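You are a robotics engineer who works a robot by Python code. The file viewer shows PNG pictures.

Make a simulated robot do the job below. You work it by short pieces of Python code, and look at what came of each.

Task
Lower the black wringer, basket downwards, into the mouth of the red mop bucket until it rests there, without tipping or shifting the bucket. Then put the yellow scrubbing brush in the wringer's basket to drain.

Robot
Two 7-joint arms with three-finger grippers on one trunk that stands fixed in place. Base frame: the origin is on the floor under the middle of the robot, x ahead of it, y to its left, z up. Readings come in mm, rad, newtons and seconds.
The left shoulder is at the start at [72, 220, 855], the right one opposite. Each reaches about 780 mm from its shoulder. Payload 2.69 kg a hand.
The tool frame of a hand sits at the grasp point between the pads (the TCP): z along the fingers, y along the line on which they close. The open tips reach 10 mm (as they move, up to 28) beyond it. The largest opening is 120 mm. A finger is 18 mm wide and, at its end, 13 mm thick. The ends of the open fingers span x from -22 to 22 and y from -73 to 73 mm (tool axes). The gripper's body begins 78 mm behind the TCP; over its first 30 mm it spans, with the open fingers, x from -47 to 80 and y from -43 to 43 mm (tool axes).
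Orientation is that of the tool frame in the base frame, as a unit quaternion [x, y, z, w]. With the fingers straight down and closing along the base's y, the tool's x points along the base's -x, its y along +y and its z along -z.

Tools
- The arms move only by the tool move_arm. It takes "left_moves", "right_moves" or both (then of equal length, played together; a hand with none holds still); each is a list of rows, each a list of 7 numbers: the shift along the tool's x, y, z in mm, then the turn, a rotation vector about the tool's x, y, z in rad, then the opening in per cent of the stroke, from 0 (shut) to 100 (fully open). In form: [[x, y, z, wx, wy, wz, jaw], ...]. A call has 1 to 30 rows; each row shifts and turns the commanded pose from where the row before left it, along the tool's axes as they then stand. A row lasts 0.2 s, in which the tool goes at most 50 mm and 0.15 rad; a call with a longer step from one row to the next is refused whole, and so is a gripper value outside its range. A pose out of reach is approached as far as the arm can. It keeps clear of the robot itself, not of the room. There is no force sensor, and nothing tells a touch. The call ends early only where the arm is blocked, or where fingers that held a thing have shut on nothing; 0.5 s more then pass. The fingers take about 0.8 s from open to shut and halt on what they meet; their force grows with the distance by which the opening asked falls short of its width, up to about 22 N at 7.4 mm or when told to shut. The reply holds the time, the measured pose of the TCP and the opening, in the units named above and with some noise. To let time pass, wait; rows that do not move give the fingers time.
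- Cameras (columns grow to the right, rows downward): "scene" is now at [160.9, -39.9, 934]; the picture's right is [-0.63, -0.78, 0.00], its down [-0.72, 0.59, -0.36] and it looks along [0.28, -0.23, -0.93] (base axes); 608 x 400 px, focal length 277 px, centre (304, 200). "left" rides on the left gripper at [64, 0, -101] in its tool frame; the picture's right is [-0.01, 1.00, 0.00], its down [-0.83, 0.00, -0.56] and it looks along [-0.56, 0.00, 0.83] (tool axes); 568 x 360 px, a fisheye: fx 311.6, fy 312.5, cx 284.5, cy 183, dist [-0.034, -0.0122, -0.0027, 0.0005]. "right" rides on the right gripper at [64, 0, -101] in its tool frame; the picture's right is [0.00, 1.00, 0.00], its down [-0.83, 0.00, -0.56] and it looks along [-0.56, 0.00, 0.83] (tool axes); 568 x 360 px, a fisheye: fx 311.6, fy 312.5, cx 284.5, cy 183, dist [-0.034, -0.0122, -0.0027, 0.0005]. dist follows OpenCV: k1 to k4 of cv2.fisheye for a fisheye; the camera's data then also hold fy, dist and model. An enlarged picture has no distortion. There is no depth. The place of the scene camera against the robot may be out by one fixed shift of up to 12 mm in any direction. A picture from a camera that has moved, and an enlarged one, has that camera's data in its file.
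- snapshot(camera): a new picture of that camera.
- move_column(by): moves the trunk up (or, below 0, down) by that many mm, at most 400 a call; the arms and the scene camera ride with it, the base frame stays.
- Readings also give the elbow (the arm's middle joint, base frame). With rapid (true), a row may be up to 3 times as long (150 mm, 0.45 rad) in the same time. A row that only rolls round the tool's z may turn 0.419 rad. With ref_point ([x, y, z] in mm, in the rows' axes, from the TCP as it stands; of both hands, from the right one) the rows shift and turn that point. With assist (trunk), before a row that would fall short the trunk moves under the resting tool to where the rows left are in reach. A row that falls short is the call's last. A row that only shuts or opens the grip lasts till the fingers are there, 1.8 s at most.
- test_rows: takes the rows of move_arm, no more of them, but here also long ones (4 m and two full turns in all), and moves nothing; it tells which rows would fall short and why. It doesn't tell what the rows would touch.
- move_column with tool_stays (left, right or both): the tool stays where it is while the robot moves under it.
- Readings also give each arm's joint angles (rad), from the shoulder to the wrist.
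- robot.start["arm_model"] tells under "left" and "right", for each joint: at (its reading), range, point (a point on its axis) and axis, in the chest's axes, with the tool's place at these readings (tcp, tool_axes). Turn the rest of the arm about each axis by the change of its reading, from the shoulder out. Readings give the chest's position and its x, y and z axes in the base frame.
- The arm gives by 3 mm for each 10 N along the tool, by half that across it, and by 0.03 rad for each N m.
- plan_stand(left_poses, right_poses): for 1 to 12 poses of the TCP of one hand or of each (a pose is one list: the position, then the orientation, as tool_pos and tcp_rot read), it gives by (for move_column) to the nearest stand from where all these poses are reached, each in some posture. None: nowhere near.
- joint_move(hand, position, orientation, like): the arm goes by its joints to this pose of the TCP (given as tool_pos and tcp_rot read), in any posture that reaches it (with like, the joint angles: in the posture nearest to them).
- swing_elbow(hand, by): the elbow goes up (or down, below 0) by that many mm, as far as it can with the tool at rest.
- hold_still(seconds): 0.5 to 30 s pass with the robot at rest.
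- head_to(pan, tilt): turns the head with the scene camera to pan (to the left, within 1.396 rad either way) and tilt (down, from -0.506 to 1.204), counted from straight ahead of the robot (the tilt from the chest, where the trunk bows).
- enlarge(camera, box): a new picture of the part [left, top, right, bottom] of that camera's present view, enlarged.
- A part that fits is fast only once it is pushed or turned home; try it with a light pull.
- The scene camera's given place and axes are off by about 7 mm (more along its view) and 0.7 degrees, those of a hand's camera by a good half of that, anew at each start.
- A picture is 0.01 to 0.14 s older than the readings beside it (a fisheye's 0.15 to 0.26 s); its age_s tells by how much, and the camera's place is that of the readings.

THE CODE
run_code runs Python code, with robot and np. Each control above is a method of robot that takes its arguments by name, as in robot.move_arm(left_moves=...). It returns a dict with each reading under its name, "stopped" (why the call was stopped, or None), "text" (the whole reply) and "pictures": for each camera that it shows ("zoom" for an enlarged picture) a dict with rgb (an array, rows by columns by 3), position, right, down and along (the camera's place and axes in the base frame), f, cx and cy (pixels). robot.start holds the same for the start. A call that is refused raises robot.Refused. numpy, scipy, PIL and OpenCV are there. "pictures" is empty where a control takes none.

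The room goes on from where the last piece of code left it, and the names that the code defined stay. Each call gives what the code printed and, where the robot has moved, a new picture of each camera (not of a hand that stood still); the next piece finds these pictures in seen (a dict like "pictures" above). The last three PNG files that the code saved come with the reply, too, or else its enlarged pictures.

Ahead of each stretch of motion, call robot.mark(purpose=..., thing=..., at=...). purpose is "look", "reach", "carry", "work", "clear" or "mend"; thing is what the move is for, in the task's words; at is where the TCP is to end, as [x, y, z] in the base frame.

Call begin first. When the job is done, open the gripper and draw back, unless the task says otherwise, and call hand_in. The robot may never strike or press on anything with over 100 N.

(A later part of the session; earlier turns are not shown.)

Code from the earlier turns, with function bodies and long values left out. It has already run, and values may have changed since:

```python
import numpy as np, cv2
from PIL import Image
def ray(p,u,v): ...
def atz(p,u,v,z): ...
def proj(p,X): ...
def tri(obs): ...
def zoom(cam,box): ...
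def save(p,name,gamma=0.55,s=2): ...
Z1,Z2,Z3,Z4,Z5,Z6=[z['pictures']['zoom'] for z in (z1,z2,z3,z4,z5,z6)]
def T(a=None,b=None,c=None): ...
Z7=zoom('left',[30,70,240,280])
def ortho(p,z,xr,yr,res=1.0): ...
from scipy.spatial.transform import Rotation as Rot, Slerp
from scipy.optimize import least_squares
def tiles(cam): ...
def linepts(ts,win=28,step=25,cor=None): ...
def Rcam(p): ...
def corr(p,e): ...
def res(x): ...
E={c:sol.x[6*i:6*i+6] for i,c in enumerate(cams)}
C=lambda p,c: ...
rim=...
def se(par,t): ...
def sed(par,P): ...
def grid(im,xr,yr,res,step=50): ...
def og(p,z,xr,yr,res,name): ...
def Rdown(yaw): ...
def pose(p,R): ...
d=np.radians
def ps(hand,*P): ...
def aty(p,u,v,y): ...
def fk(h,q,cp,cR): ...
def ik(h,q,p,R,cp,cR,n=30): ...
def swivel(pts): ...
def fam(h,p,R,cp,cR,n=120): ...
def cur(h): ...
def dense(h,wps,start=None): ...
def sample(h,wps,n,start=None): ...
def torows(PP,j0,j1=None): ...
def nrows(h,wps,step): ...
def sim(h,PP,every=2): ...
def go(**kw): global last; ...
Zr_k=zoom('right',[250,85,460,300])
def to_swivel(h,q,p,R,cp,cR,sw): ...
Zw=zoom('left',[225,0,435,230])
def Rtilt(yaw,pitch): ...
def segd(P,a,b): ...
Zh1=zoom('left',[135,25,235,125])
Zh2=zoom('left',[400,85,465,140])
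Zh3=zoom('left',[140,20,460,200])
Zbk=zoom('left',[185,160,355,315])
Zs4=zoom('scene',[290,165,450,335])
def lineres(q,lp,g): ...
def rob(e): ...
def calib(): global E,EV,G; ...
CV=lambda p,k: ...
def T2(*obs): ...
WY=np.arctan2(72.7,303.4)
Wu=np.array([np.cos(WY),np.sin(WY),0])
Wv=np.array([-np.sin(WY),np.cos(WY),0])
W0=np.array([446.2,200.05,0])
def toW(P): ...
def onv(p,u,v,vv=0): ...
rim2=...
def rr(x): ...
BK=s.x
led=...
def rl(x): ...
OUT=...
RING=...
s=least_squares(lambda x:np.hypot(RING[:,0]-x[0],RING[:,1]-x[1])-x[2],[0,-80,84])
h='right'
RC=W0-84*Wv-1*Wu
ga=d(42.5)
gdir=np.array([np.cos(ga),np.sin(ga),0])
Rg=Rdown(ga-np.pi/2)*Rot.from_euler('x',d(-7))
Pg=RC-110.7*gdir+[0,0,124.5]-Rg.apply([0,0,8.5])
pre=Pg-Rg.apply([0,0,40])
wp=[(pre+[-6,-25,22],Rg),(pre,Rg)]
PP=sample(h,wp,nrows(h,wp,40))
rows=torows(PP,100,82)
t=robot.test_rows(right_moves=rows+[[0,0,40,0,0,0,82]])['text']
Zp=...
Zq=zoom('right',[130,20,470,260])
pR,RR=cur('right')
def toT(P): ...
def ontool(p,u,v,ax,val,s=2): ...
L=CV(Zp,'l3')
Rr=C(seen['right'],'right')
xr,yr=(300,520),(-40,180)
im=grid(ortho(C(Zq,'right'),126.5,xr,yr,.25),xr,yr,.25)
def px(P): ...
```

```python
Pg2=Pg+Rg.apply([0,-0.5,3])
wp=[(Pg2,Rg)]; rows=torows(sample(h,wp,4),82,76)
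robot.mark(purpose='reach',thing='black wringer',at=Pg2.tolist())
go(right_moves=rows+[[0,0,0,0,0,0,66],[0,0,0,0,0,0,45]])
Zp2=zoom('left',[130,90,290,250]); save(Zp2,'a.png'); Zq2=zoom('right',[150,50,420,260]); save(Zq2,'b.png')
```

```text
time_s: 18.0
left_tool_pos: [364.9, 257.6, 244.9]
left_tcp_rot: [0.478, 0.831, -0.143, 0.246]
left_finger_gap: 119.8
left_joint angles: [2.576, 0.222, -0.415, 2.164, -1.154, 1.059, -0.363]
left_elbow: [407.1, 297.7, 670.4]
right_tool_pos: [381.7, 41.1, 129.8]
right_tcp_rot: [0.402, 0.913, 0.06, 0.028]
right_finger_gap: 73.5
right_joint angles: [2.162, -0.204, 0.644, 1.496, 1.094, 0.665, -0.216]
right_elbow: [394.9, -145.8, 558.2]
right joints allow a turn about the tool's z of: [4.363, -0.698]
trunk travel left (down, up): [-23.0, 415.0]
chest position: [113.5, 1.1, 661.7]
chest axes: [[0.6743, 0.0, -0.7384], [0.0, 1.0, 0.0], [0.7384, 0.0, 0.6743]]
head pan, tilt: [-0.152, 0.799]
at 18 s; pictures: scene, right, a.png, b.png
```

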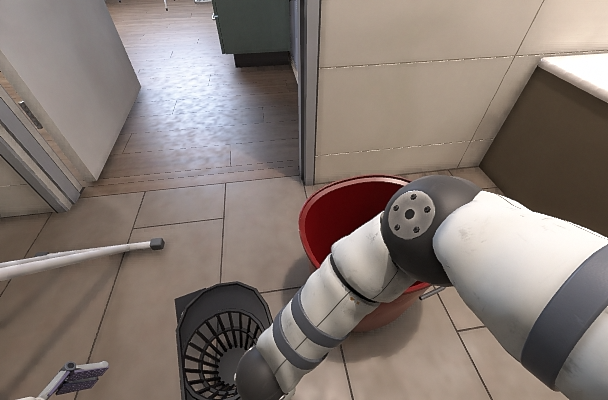

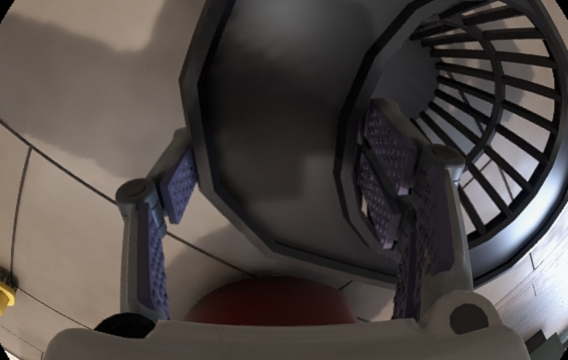

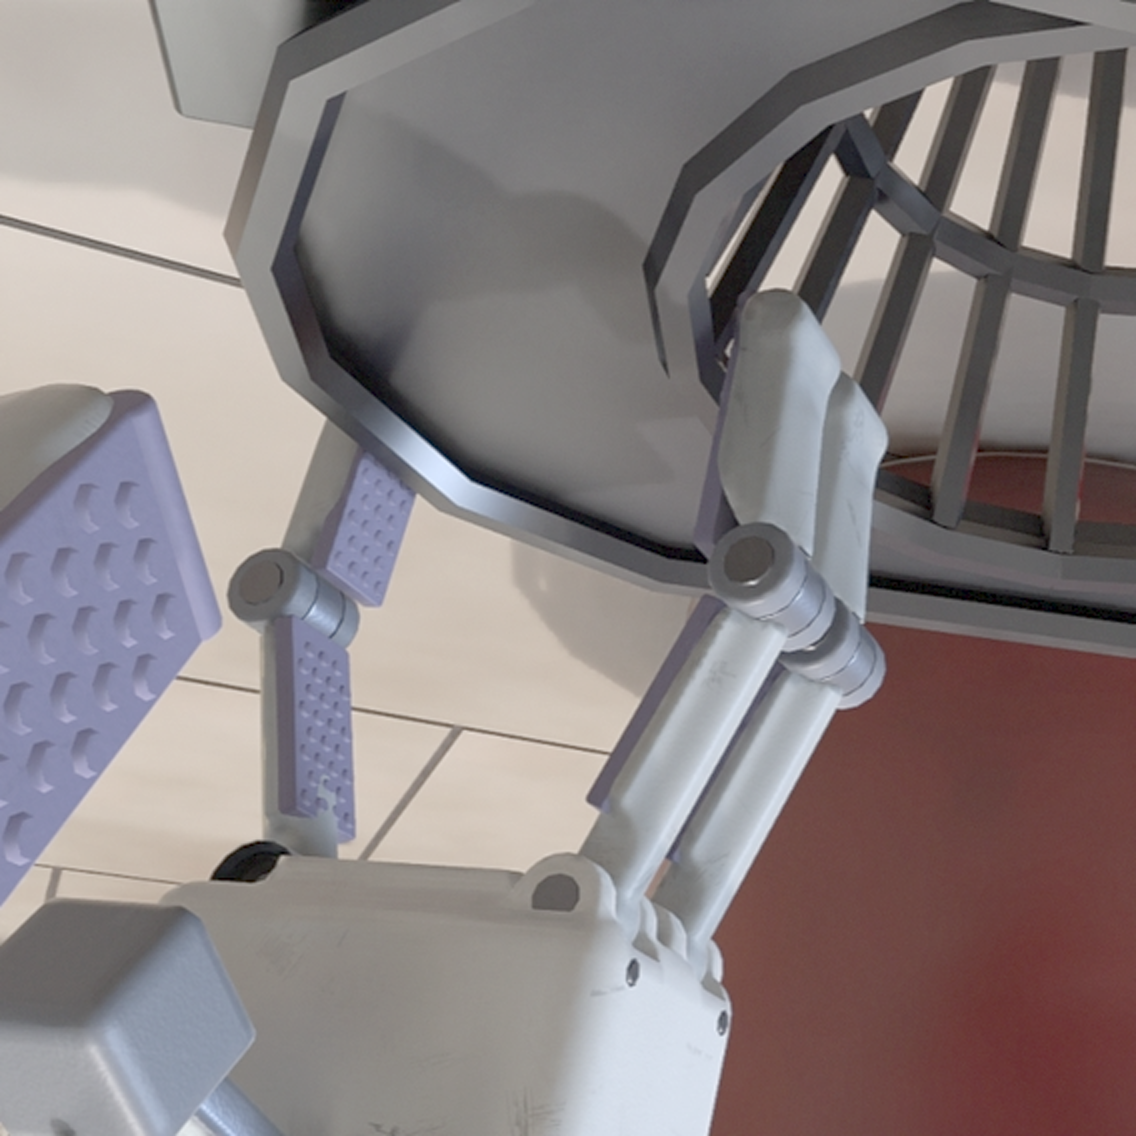

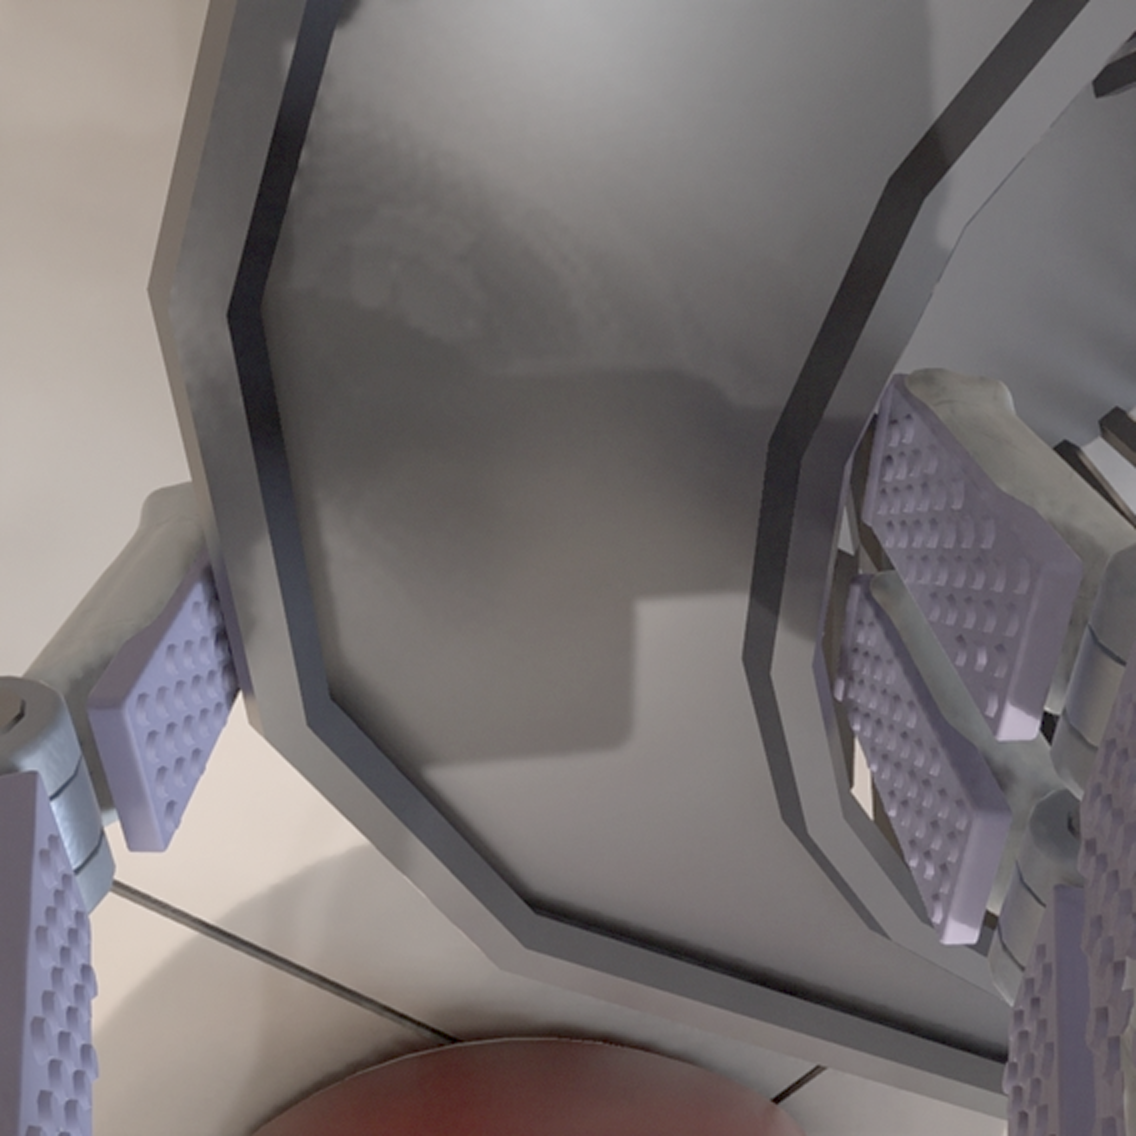

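```python
Zg0=zoom('left',[140,20,460,200]); Rg0=seen['right']
p0,R0=cur(h)
rows=torows(sample(h,[(p0+[0,0,28],R0)],4),45)
robot.mark(purpose='carry',thing='black wringer',at=[530,-345,310])
go(right_moves=rows)
Zg1=zoom('left',[140,20,460,220]); save(Zg1,'a.png'); Zq3=zoom('right',[150,50,420,260]); save(Zq3,'b.png')
```

```text
time_s: 19.2
left_tool_pos: [364.9, 257.6, 244.9]
left_tcp_rot: [0.477, 0.831, -0.143, 0.246]
left_finger_gap: 119.8
left_joint angles: [2.576, 0.222, -0.415, 2.164, -1.154, 1.059, -0.363]
left_elbow: [407.1, 297.7, 670.4]
right_tool_pos: [382.7, 41.5, 159.9]
right_tcp_rot: [0.4, 0.914, 0.06, 0.028]
right_finger_gap: 66.6
right_joint angles: [2.251, -0.187, 0.682, 1.599, 1.119, 0.696, -0.197]
right_elbow: [402.2, -150.1, 580.1]
right joints allow a turn about the tool's z of: [4.363, -0.873]
trunk travel left (down, up): [-23.0, 415.0]
chest position: [113.5, 1.1, 661.7]
chest axes: [[0.6743, 0.0, -0.7385], [0.0, 1.0, 0.0], [0.7385, 0.0, 0.6743]]
head pan, tilt: [-0.152, 0.799]
at 19 s; pictures: scene, right, a.png, b.png
```

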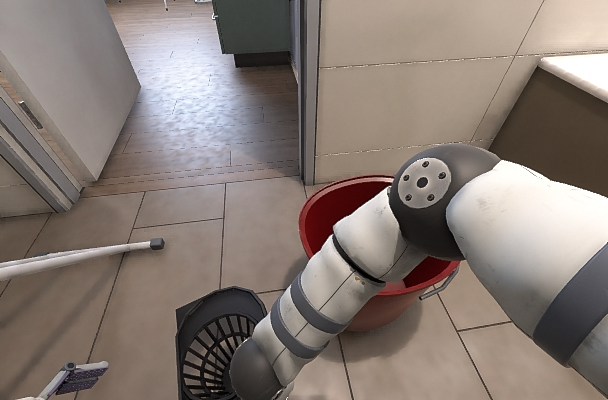

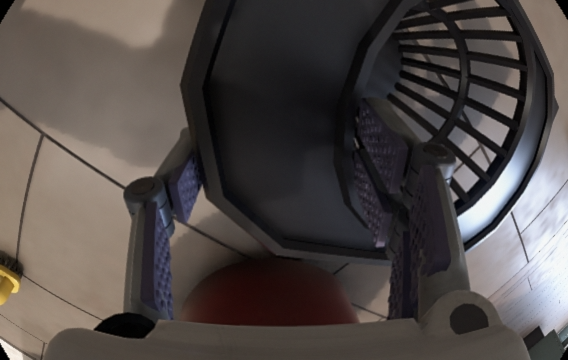

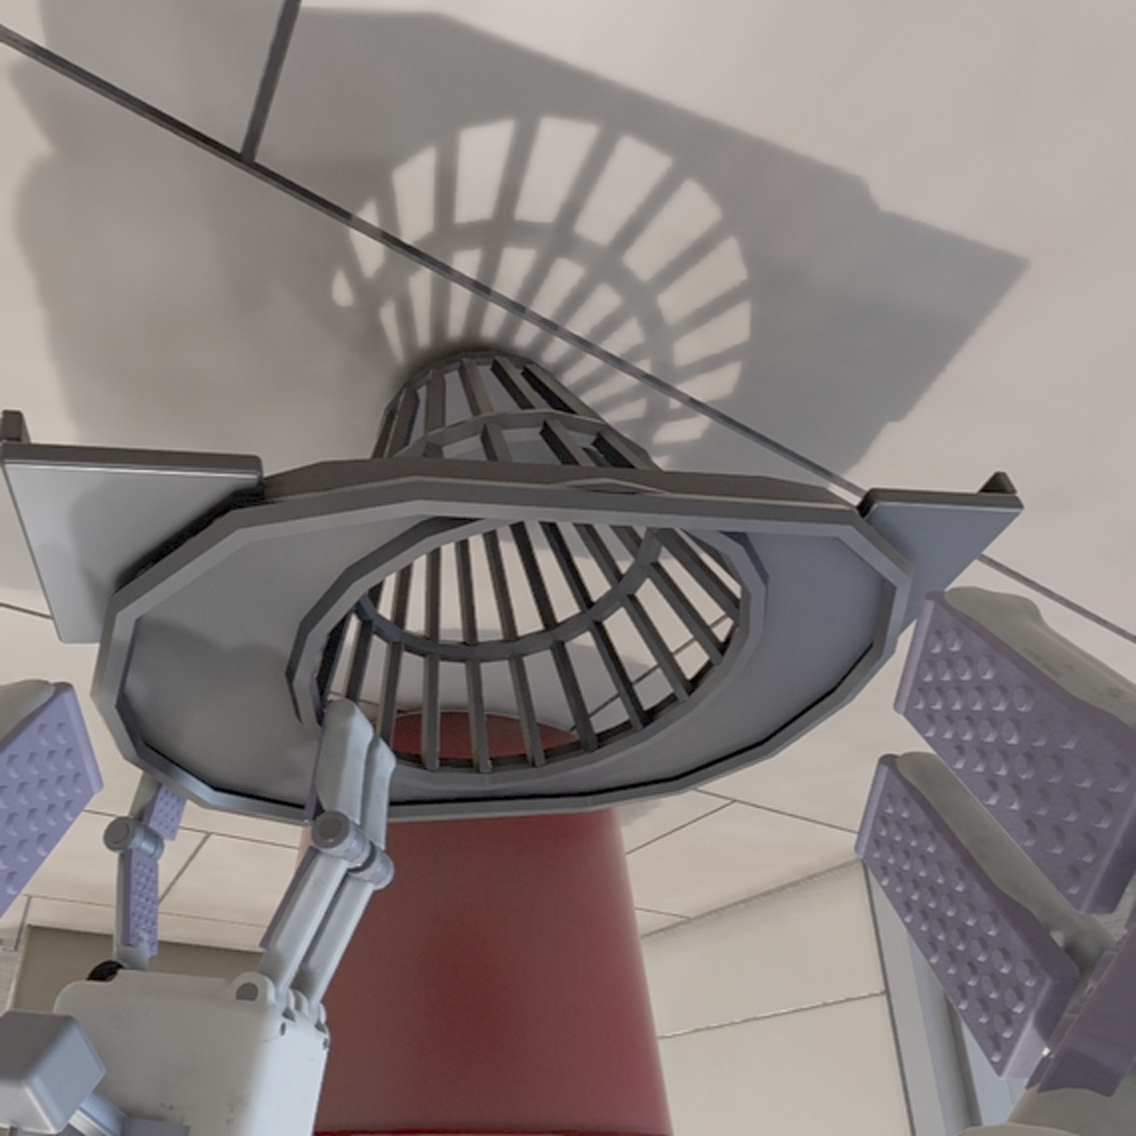

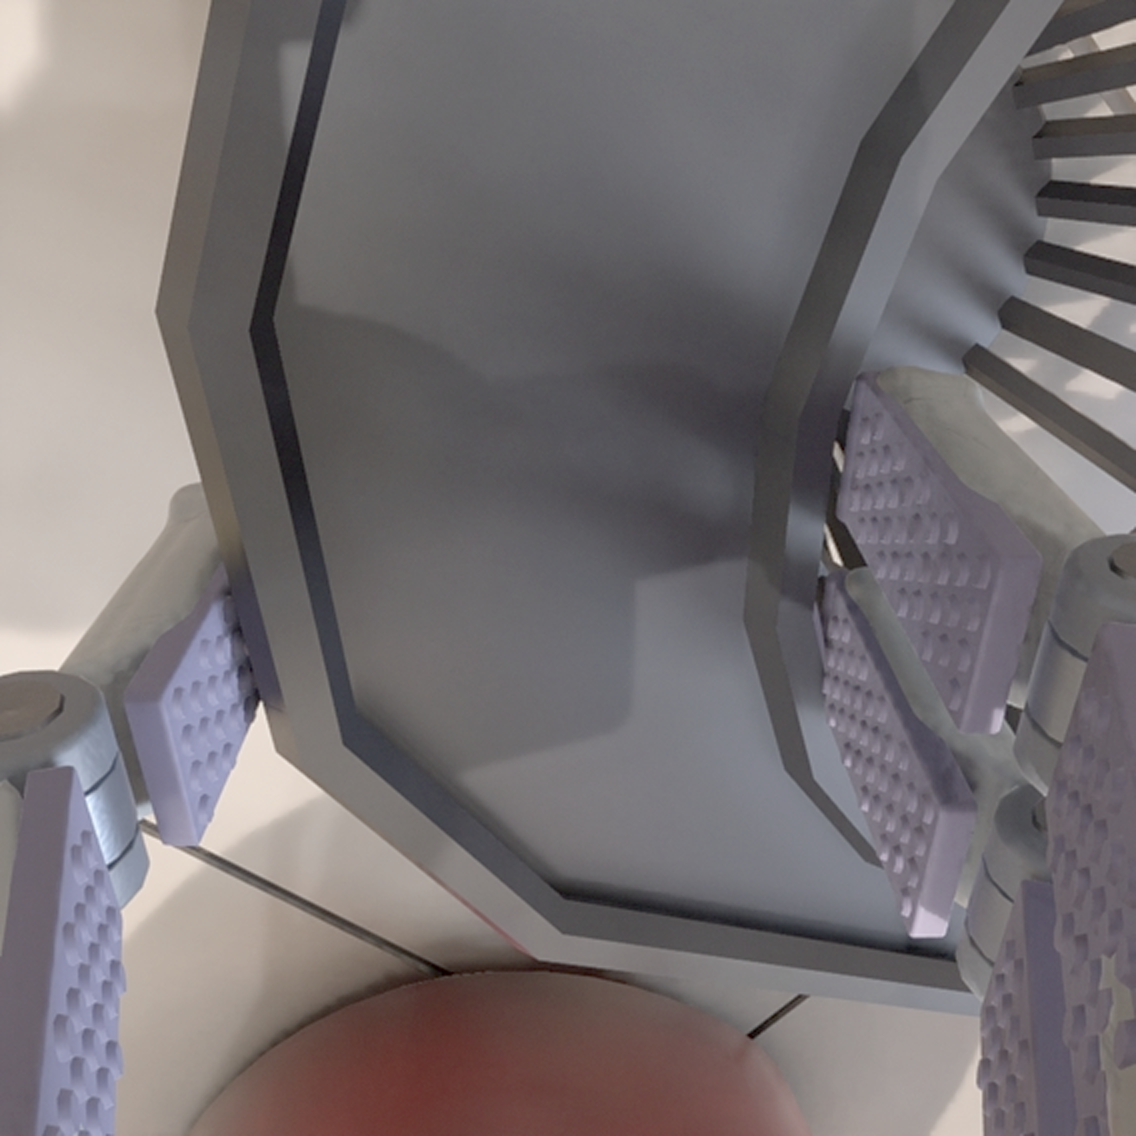

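```python
EV['rq']=E['right']
cor_={'A':((470,37),(379,185),(416,124)),'B':((325,101),(319,398),(444,215)),'C':((178,270),(351,633),(578,302)),'D':((138,470),(470,777),(745,365)),
 'r2':((537,326),(948,76),None),'r3':((426,371),(800,192),(744,138)),'r4':((337,453),(686,338),(750,205)),'r5':((281,551),(624,480),None),'r6':((262,647),(609,612),None),'r7':((276,742),(632,709),None)}
for k,(a,b,c) in cor_.items():
    ob=[('l2',Zw,a),('rq',Zq,b)]+([('l3',Zp,c)] if c else [])
    print(k,T2(*ob),T2(*ob[:2]))
```

```text
A (array([329. ,  80.7, 131.5]), [1.3, 1.0, 1.7]) (array([327.9,  81.2, 119.6]), [0.5, 0.5])
B (array([339.3,  50.9, 131.4]), [0.9, 0.5, 1.3]) (array([338.7,  50.7, 129.1]), [0.3, 0.3])
C (array([371.2,  17.2, 125.8]), [1.7, 0.9, 2.6]) (array([369.5,  17.7, 128. ]), [0.3, 0.3])
D (array([414.6,   4. , 125.4]), [1.9, 0.7, 1.9]) (array([412. ,   5.2, 129.7]), [0.4, 0.4])
r2 (array([355.7,  91.3, 234. ]), [14.8, 14.8]) (array([355.7,  91.3, 234. ]), [14.8, 14.8])
r3 (array([383. ,  99.4, 132.9]), [26.9, 24.9, 4.6]) (array([355.1,  77.6, 246.1]), [20.6, 20.6])
r4 (array([394.1,  76.4, 128.2]), [27.3, 26.4, 1.6]) (array([377.3,  72.3, 189.2]), [26.3, 26.3])
r5 (array([ 525. ,   45. , -189.7]), [18.5, 18.5]) (array([ 525. ,   45. , -189.7]), [18.5, 18.5])
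r6 (array([ 546.4,   14.6, -119.6]), [5.6, 5.6]) (array([ 546.4,   14.6, -119.6]), [5.6, 5.6])
r7 (array([525.9,  19.4,   9.9]), [16.4, 16.4]) (array([525.9,  19.4,   9.9]), [16.4, 16.4])
at 19 s; pictures: none, as the robot has not moved
```

```python
for k,(a,b,c) in {'r3':((537,326),(800,192),(744,138)),'r4':((426,371),(686,338),(750,205)),'r5':((337,453),(624,480),None),'r6':((281,551),(609,612),None),'r7':((262,647),(632,709),None)}.items():
    print(k,T2(*([('l2',Zw,a),('rq',Zq,b)]+([('l3',Zp,c)] if c else []))))
M={k:atz(C(Zq,'right'),u/2-.25,v/2-.25,z) for k,(u,v,z) in dict(A=(379,185,128.7),B=(319,398,128.7),C=(351,633,128.7),D=(470,777,128.7),r3=(800,192,127),r4=(686,338,127),r5=(624,480,127),r6=(609,612,127),r7=(632,709,127)).items()}
def pnp(obs,x0=None):
    # rigid motion of the wringer from where it stood at the start, about the ring's centre
    c0=RC+[0,0,124]
    def f(x):
        R=Rot.from_rotvec(x[3:]); return np.concatenate([proj(p,R.apply(M[k]-c0)+c0+x[:3])[0]*2+.5-uv for p,k,uv in obs])
    s=least_squares(f,np.zeros(6) if x0 is None else x0,x_scale=[1,1,1,.01,.01,.01]); print('shift',s.x[:3].round(1),'rot deg',np.degrees(s.x[3:]).round(1),'rms px',np.sqrt(np.mean(s.fun**2)).round(1)); return s.x
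def mv(x,P): c0=RC+[0,0,124]; return Rot.from_rotvec(x[3:]).apply(np.array(P)-c0)+c0+x[:3]
for names in (['r4','r5','r6','r7'],['r3','r4','r5','r6']):
    xa=pnp([(C(Zq2,'right'),k,uv) for k,uv in zip(['B','C','D']+names,[(228,316),(307,722),(527,947),(925,200),(801,460),(771,672),(805,837)])])
    xb=pnp([(C(Zq3,'right'),k,uv) for k,uv in zip(['B','C','D']+names,[(249,331),(343,743),(561,932),(903,155),(799,412),(777,627),(814,780)])])
    th=np.linspace(0,2*np.pi,40); base=RC+np.c_[43*np.cos(th),43*np.sin(th),0*th]
    pR,RR=cur('right'); print('lowest',mv(xb,base)[:,2].min(),{k:toT(mv(xb,M[k])) for k in M})
    print({k:Rot.from_quat([0.402,0.913,0.06,0.028]).inv().apply(mv(xa,M[k])-[381.7,41.1,129.8]).round(1) for k in M})
save(zoom('left',[195,125,275,205]),'a.png',0.5); save(zoom('left',[190,50,300,130]),'b.png',0.45); save(zoom('right',[150,100,250,220]),'c.png',0.45)
```

```text
r3 (array([378.9, 110.5, 136.2]), [13.1, 12.7, 2.5])
r4 (array([386.7,  86.3, 131.7]), [13.3, 14.4, 3.9])
r5 (array([434.4,  62.5,  18.9]), [9.0, 9.0])
r6 (array([461.8,  35.9,  28.4]), [1.1, 1.1])
r7 (array([480.1,  26. ,  59.6]), [4.1, 4.1])
shift [-2.8 -1.1  2.7] rot deg [ 1.1 -1.7  0.9] rms px 2.7
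shift [-4.8  2.9  6.4] rot deg [-7.2  7.6  3. ] rms px 1.9
lowest 0.7139443323514332 {'A': array([ 65. , -14.9,  -0.3]), 'B': array([ 34.5, -25.7,  -3.9]), 'C': array([-10.1, -23.1,  -3.3]), 'D': array([-47.8,   0.6,   4.3]), 'r3': array([66.9, 48.7, 22.3]), 'r4': array([45.1, 34.2, 17.4]), 'r5': array([20.4, 26.8, 14.9]), 'r6': array([-7.2, 27.2, 14.9]), 'r7': array([-31.6,  35.2,  17.4])}
{'A': array([ 64.9, -16.3,   1. ]), 'B': array([ 34.8, -28.6,  -0.3]), 'C': array([ -9.8, -27.4,  -0.4]), 'D': array([-48.4,  -3.9,   1.8]), 'r3': array([64.5, 50.7,  9.2]), 'r4': array([43.3, 34.8,  7.6]), 'r5': array([18.8, 26.1,  6.7]), 'r6': array([-8.8, 25.7,  6.5]), 'r7': array([-33.4,  33.2,   7.2])}
shift [-24.9 -30.8  79.4] rot deg [ 41.1 -25.4   8.6] rms px 50.7
shift [-20.3 -21.8  93.9] rot deg [ 35.9 -23.8  11.3] rms px 46.6
lowest 97.94570361998183 {'A': array([ 46.1, -29.3,  13.2]), 'B': array([ 15.8, -33.1,  24.4]), 'C': array([-27.3, -22.8,  29.9]), 'D': array([-62.4,   4.5,  21.7]), 'r3': array([ 52.6,  26.7, -24. ]), 'r4': array([ 30.5,  18.1, -11.9]), 'r5': array([ 6. , 16.2, -3.6]), 'r6': array([-20.8,  21.5,   0.5]), 'r7': array([-44. ,  32.8,  -0.4])}
{'A': array([ 50.7, -29.2,   1.7]), 'B': array([ 21.4, -33.2,  15.1]), 'C': array([-21.6, -24. ,  22.6]), 'D': array([-58.2,   1.4,  14.8]), 'r3': array([ 52.7,  24.1, -39.7]), 'r4': array([ 31.8,  15.7, -25.6]), 'r5': array([  7.9,  13.5, -15.6]), 'r6': array([-18.7,  18.2, -10.2]), 'r7': array([-42.3,  28.7, -10.4])}
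at 19 s; pictures: a.png, b.png, c.png
```

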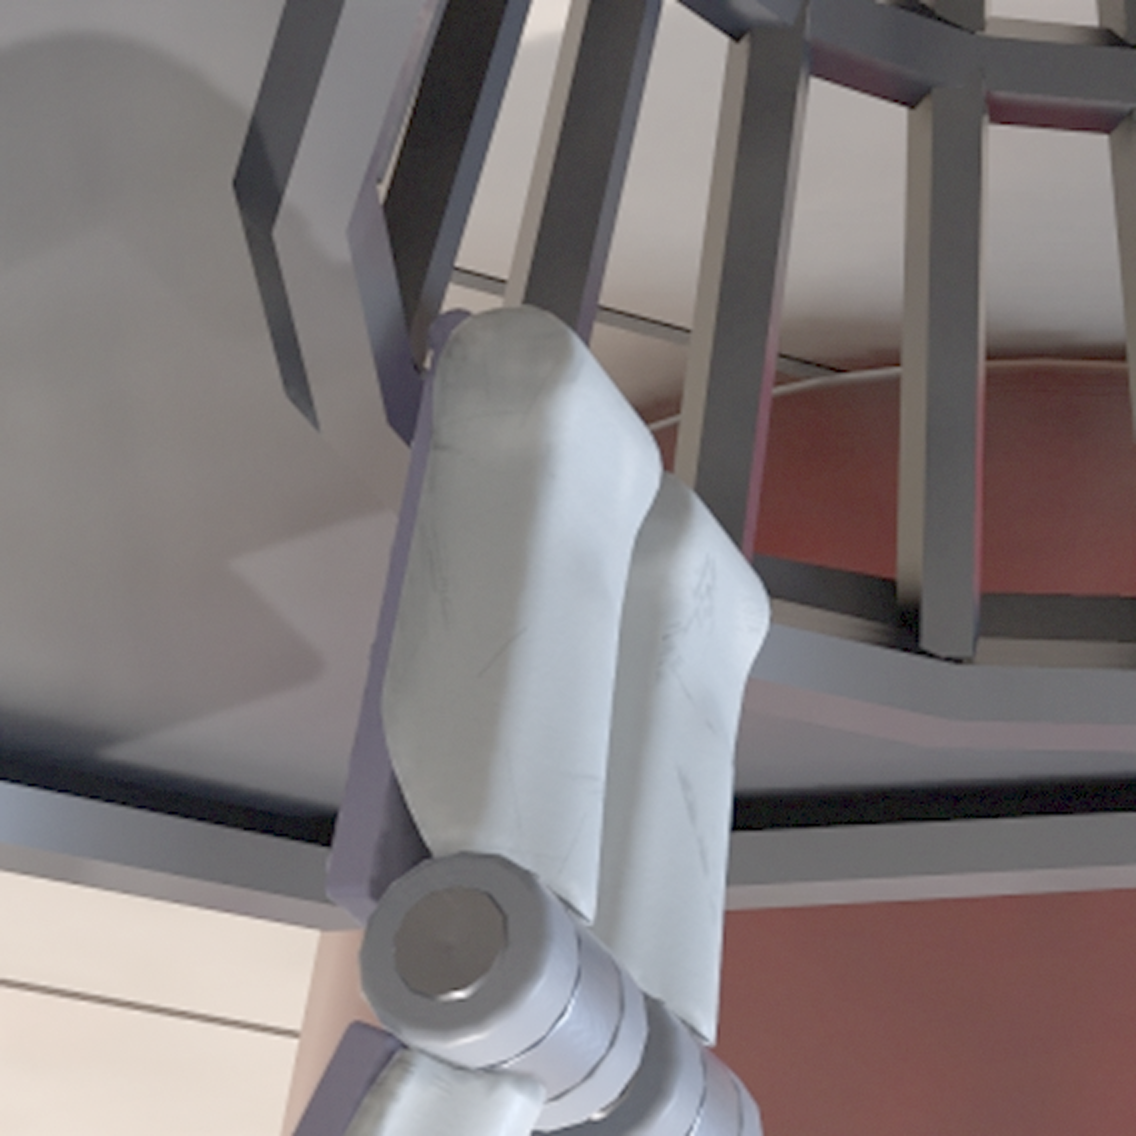

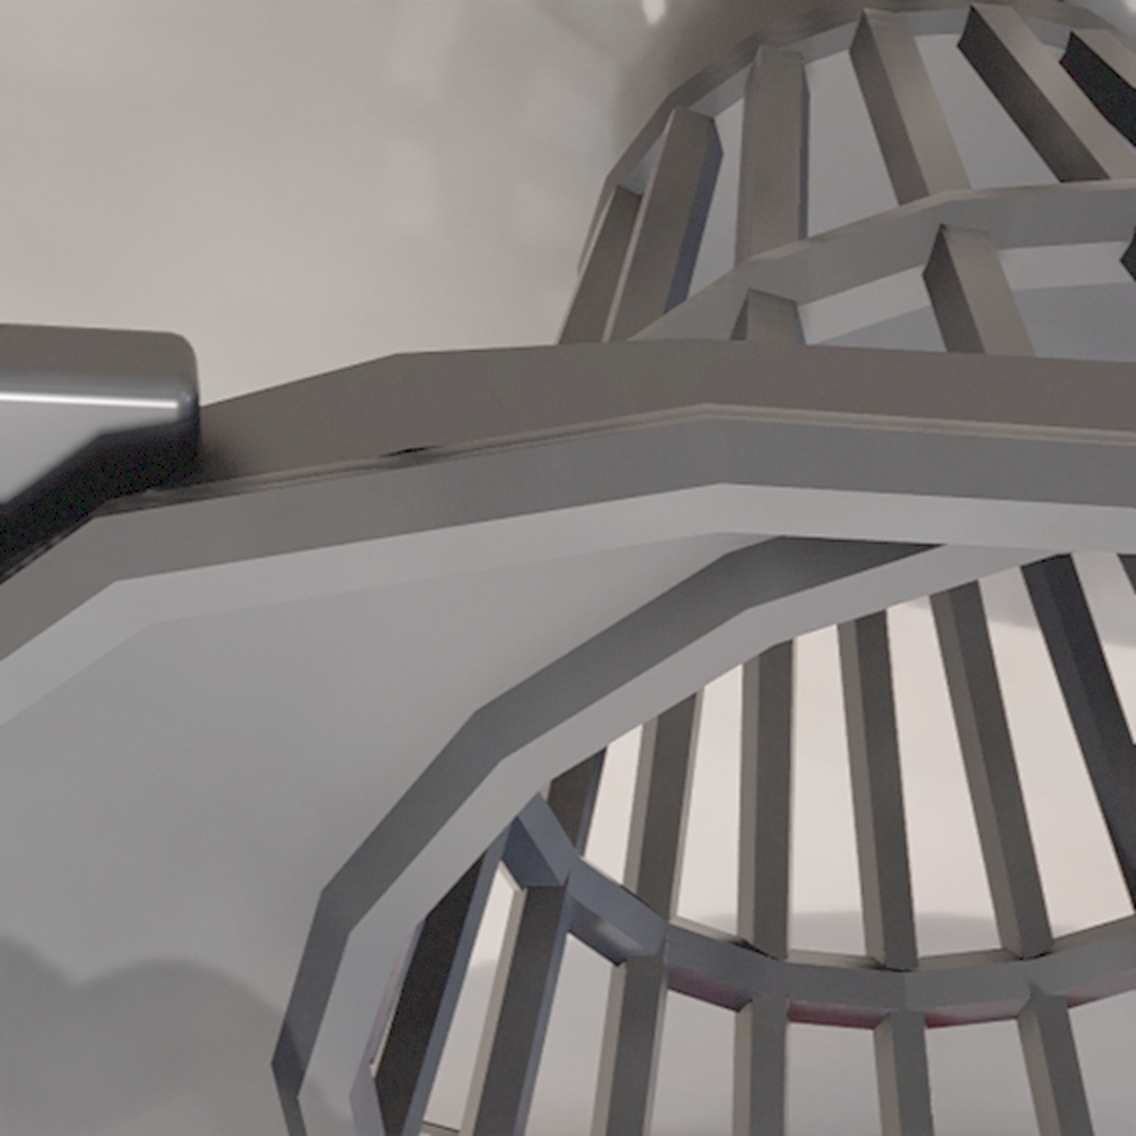

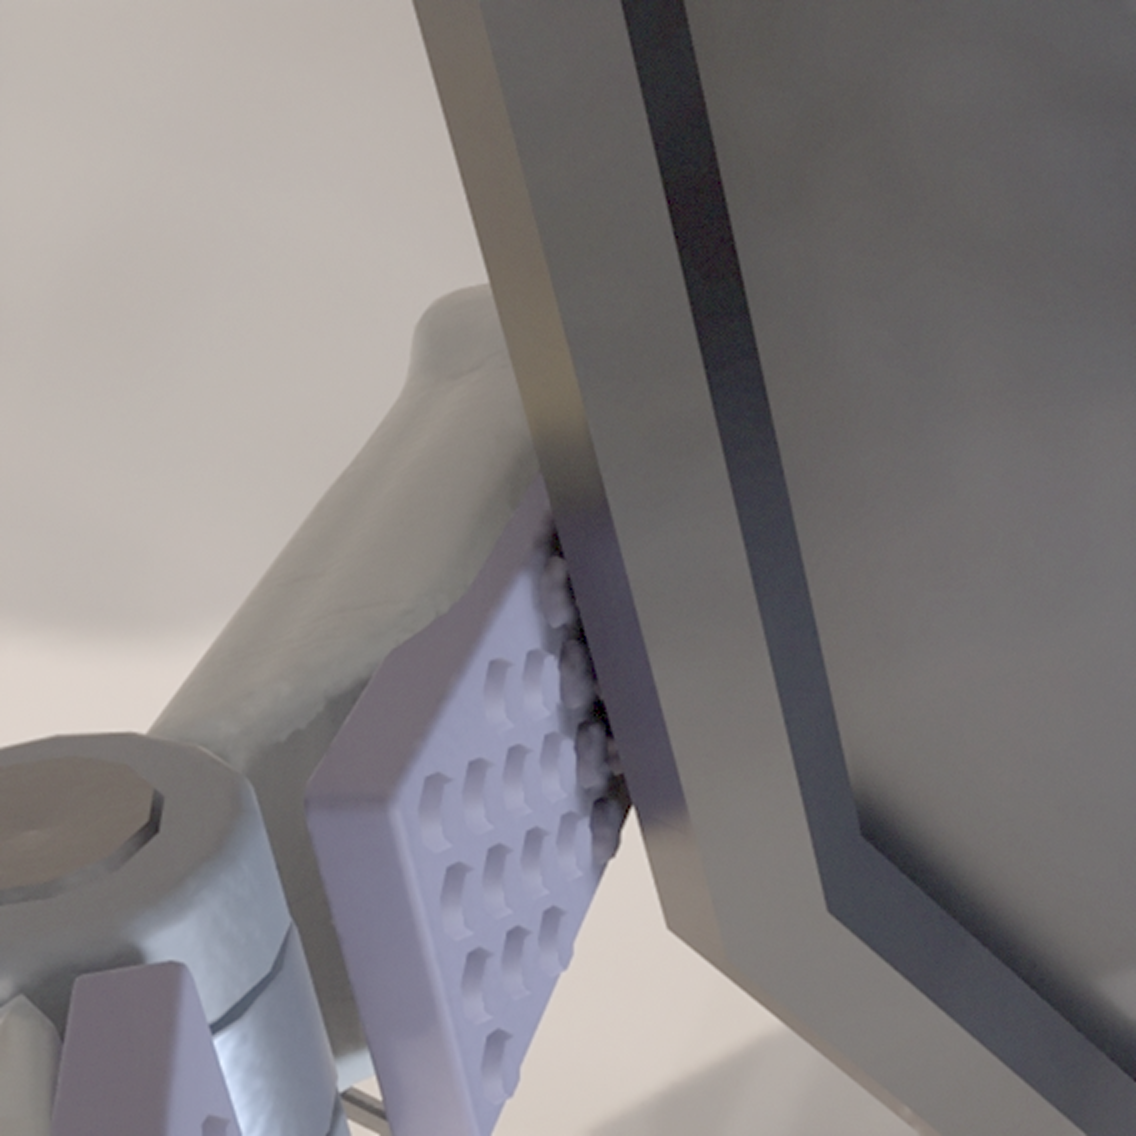

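```python
names=['r4','r5','r6','r7']
xb=pnp([(C(Zq3,'right'),k,uv) for k,uv in zip(['B','C','D']+names,[(249,331),(343,743),(561,932),(903,155),(799,412),(777,627),(814,780)])])
bb=mv(xb,base); piv=bb[bb[:,2].argmin()]
up=Rot.from_rotvec(xb[3:]).apply([0,0,1]); ax=np.cross(up,[0,0,1]); ang=np.arcsin(np.linalg.norm(ax)); ax/=np.linalg.norm(ax)
p0,R0=cur(h)
wp=[(piv+Rot.from_rotvec(ax*ang*s_).apply(p0-piv),Rot.from_rotvec(ax*ang*s_)*R0) for s_ in (.5,.97)]; print(piv,wp[-1][0])
rows=torows(sample(h,wp,5),45)+[[0,0,0,0,0,0,80]]
t=robot.test_rows(right_moves=rows)['text']; print(t)
if 'every row' in t:
    robot.mark(purpose='mend',thing='black wringer',at=wp[-1][0].tolist())
    go(right_moves=rows)
    Zg2=zoom('left',[140,20,460,220]); save(Zg2,'a.png'); Zq4=zoom('right',[150,50,420,260]); save(Zq4,'b.png')
```

```text
shift [-4.8  2.9  6.4] rot deg [-7.2  7.6  3. ] rms px 1.9
[471.5863 137.1748   0.7139] [364.2786  23.0893 134.371 ]
every row is in reach
time_s: 21.1
left_tool_pos: [365.0, 257.6, 244.9]
left_tcp_rot: [0.478, 0.831, -0.143, 0.246]
left_finger_gap: 119.8
left_joint angles: [2.578, 0.22, -0.415, 2.164, -1.154, 1.059, -0.363]
left_elbow: [407.1, 297.7, 670.4]
right_tool_pos: [362.2, 22.8, 133.1]
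right_tcp_rot: [0.4, 0.903, 0.141, 0.059]
right_finger_gap: 96.0
right_joint angles: [2.105, -0.054, 0.663, 1.723, 0.555, 0.803, 0.154]
right_elbow: [398.9, -184.2, 539.9]
right joints allow a turn about the tool's z of: [4.363, -0.873]
trunk travel left (down, up): [-23.0, 415.0]
chest position: [113.6, 1.1, 661.7]
chest axes: [[0.6742, 0.0, -0.7385], [0.0, 1.0, 0.0], [0.7385, 0.0, 0.6742]]
head pan, tilt: [-0.152, 0.799]
at 21 s; pictures: scene, right, a.png, b.png
```

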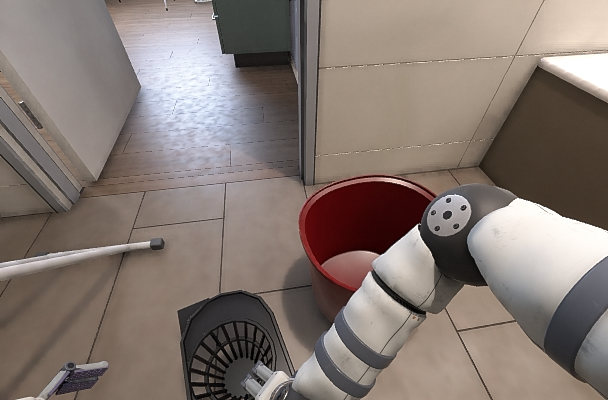

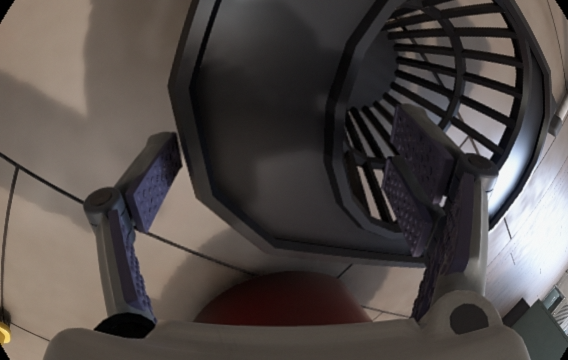

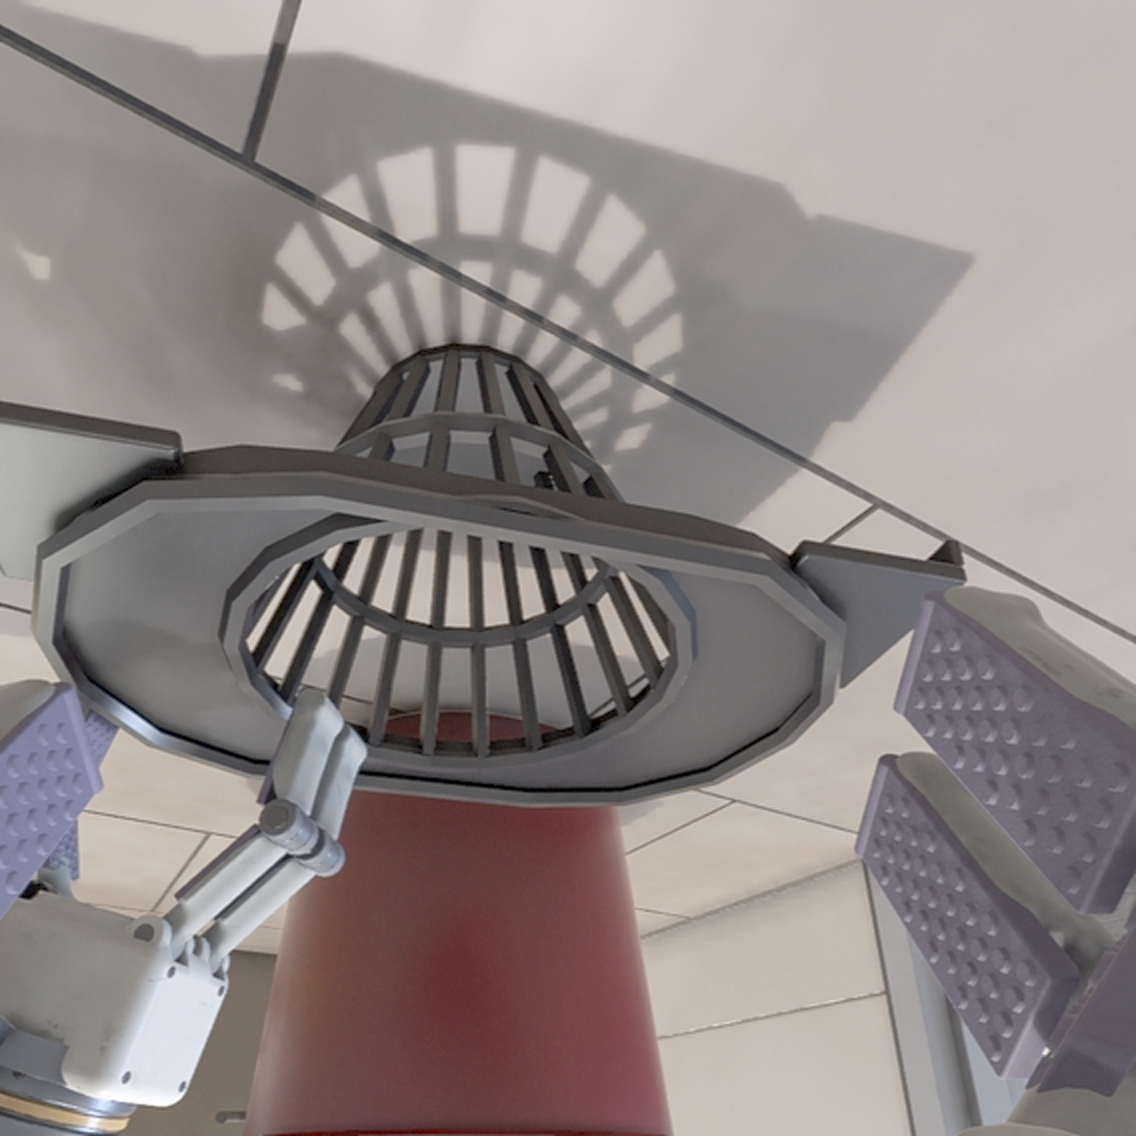

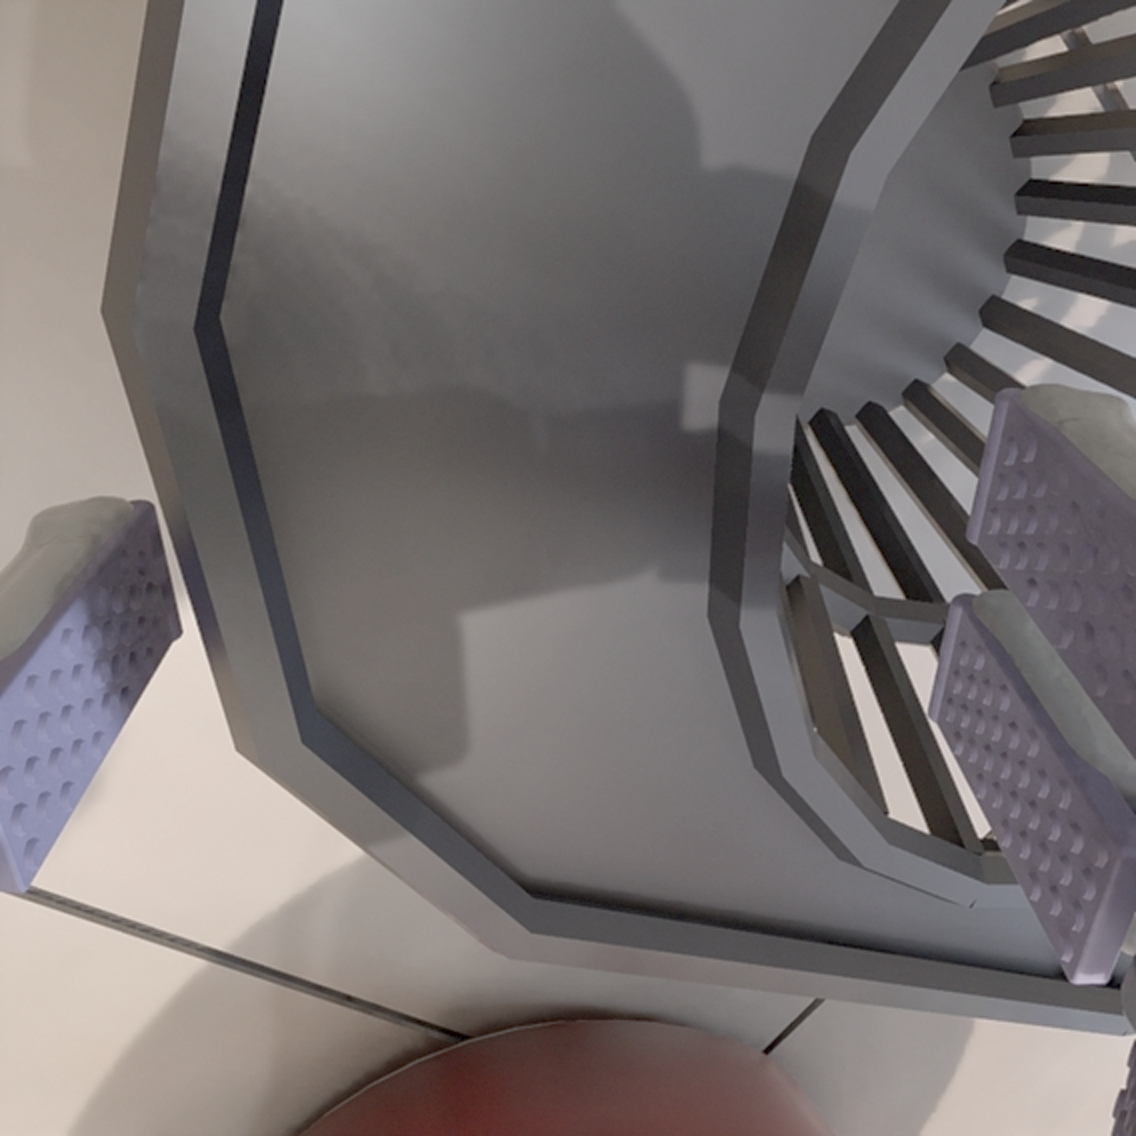

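```python
def fromW(u,v,z): return W0+u*Wu+v*Wv+[0,0,z]
M.update(nroot=fromW(-94.9,0,110.2),froot=fromW(96.1,0,110.7),ftop=fromW(156.5,0,116.9),fhook=fromW(157.5,0,99.1),fhookin=fromW(153.1,0,99.4),ntop=fromW(-155.7,0,117),nhook=fromW(-156.4,0,99.2),nhookin=fromW(-151.7,0,98.9),
         o1=np.array([323.9,128.1,128.7]),o2=np.array([348.8,168.5,128.5]))
for k,uv in dict(o3=(445,519),o4=(852,612)).items(): M[k]=atz(CV(Zh3,'l3'),uv[0]/2-.25,uv[1]/2-.25,128.7)
x1=pnp([(C(Zq4,'right'),k,uv) for k,uv in zip(['B','C','D']+names,[(194,328),(300,742),(530,931),(849,155),(755,412),(740,623),(782,776)])])
x2=pnp([(CV(Zg2,'l3'),k,uv) for k,uv in dict(nroot=(180,432),froot=(803,541),ftop=(967,580),fhook=(961,541),o1=(49,563),o2=(149,498),o3=(328,494),o4=(755,565)).items()])
Zs5=zoom('scene',[160,280,320,400])
og(C(Zs5,'scene'),127,(330,620),(-30,260),0.3,'a.png')
# the skirt's lower edge on the narrow side, from the right camera at the start
for uv in ((166,600),(155,660),(143,790),(131,900)): print([toW(atz(CV(Z5,'r0'),uv[0]/2-.25,uv[1]/2-.25,z)) for z in (104,108)])
for uv in ((182,597),(143,900)): print('rim top outer',toW(atz(CV(Z5,'r0'),uv[0]/2-.25,uv[1]/2-.25,128.7)))
print({k:toW(M[k]) for k in M})
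```

```text
shift [-25.5 -16.3  -1.3] rot deg [-0.4 -0.1  2.9] rms px 2.5
shift [-21.1 -15.8   4. ] rot deg [-2.4 -1.2  3.9] rms px 2.2
[array([ -77.3, -181.5,  104. ]), array([ -78. , -183.6,  108. ])]
[array([ -52.3, -183.7,  104. ]), array([ -53.2, -185.8,  108. ])]
[array([   8.4, -183. ,  104. ]), array([   7. , -185.1,  108. ])]
[array([  66. , -183.3,  104. ]), array([  64.2, -185.4,  108. ])]
rim top outer [ -81.6 -187.8  128.7]
rim top outer [  56.4 -190.4  128.7]
{'A': array([-142.3,  -88. ,  128.7]), 'B': array([-139. , -120.3,  128.7]), 'C': array([-116.9, -159.1,  128.7]), 'D': array([ -77.9, -182. ,  128.7]), 'r3': array([-82.6, -56.4, 127. ]), 'r4': array([-86.6, -82.7, 127. ]), 'r5': array([ -82.8, -108.4,  127. ]), 'r6': array([ -70.2, -133. ,  127. ]), 'r7': array([ -52. , -151.2,  127. ]), 'nroot': array([-94.9,   0. , 110.2]), 'froot': array([ 96.1,  -0. , 110.7]), 'ftop': array([156.5,   0. , 116.9]), 'fhook': array([157.5,   0. ,  99.1]), 'fhookin': array([153.1,  -0. ,  99.4]), 'ntop': array([-155.7,    0. ,  117. ]), 'nhook': array([-156.4,   -0. ,   99.2]), 'nhookin': array([-151.7,    0. ,   98.9]), 'o1': array([-135.7,  -41.5,  128.7]), 'o2': array([-102.1,   -8. ,  128.5]), 'o3': array([-55. ,   4.7, 128.7]), 'o4': array([ 76.4,   1.6, 128.7])}
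at 21 s; pictures: a.png
```

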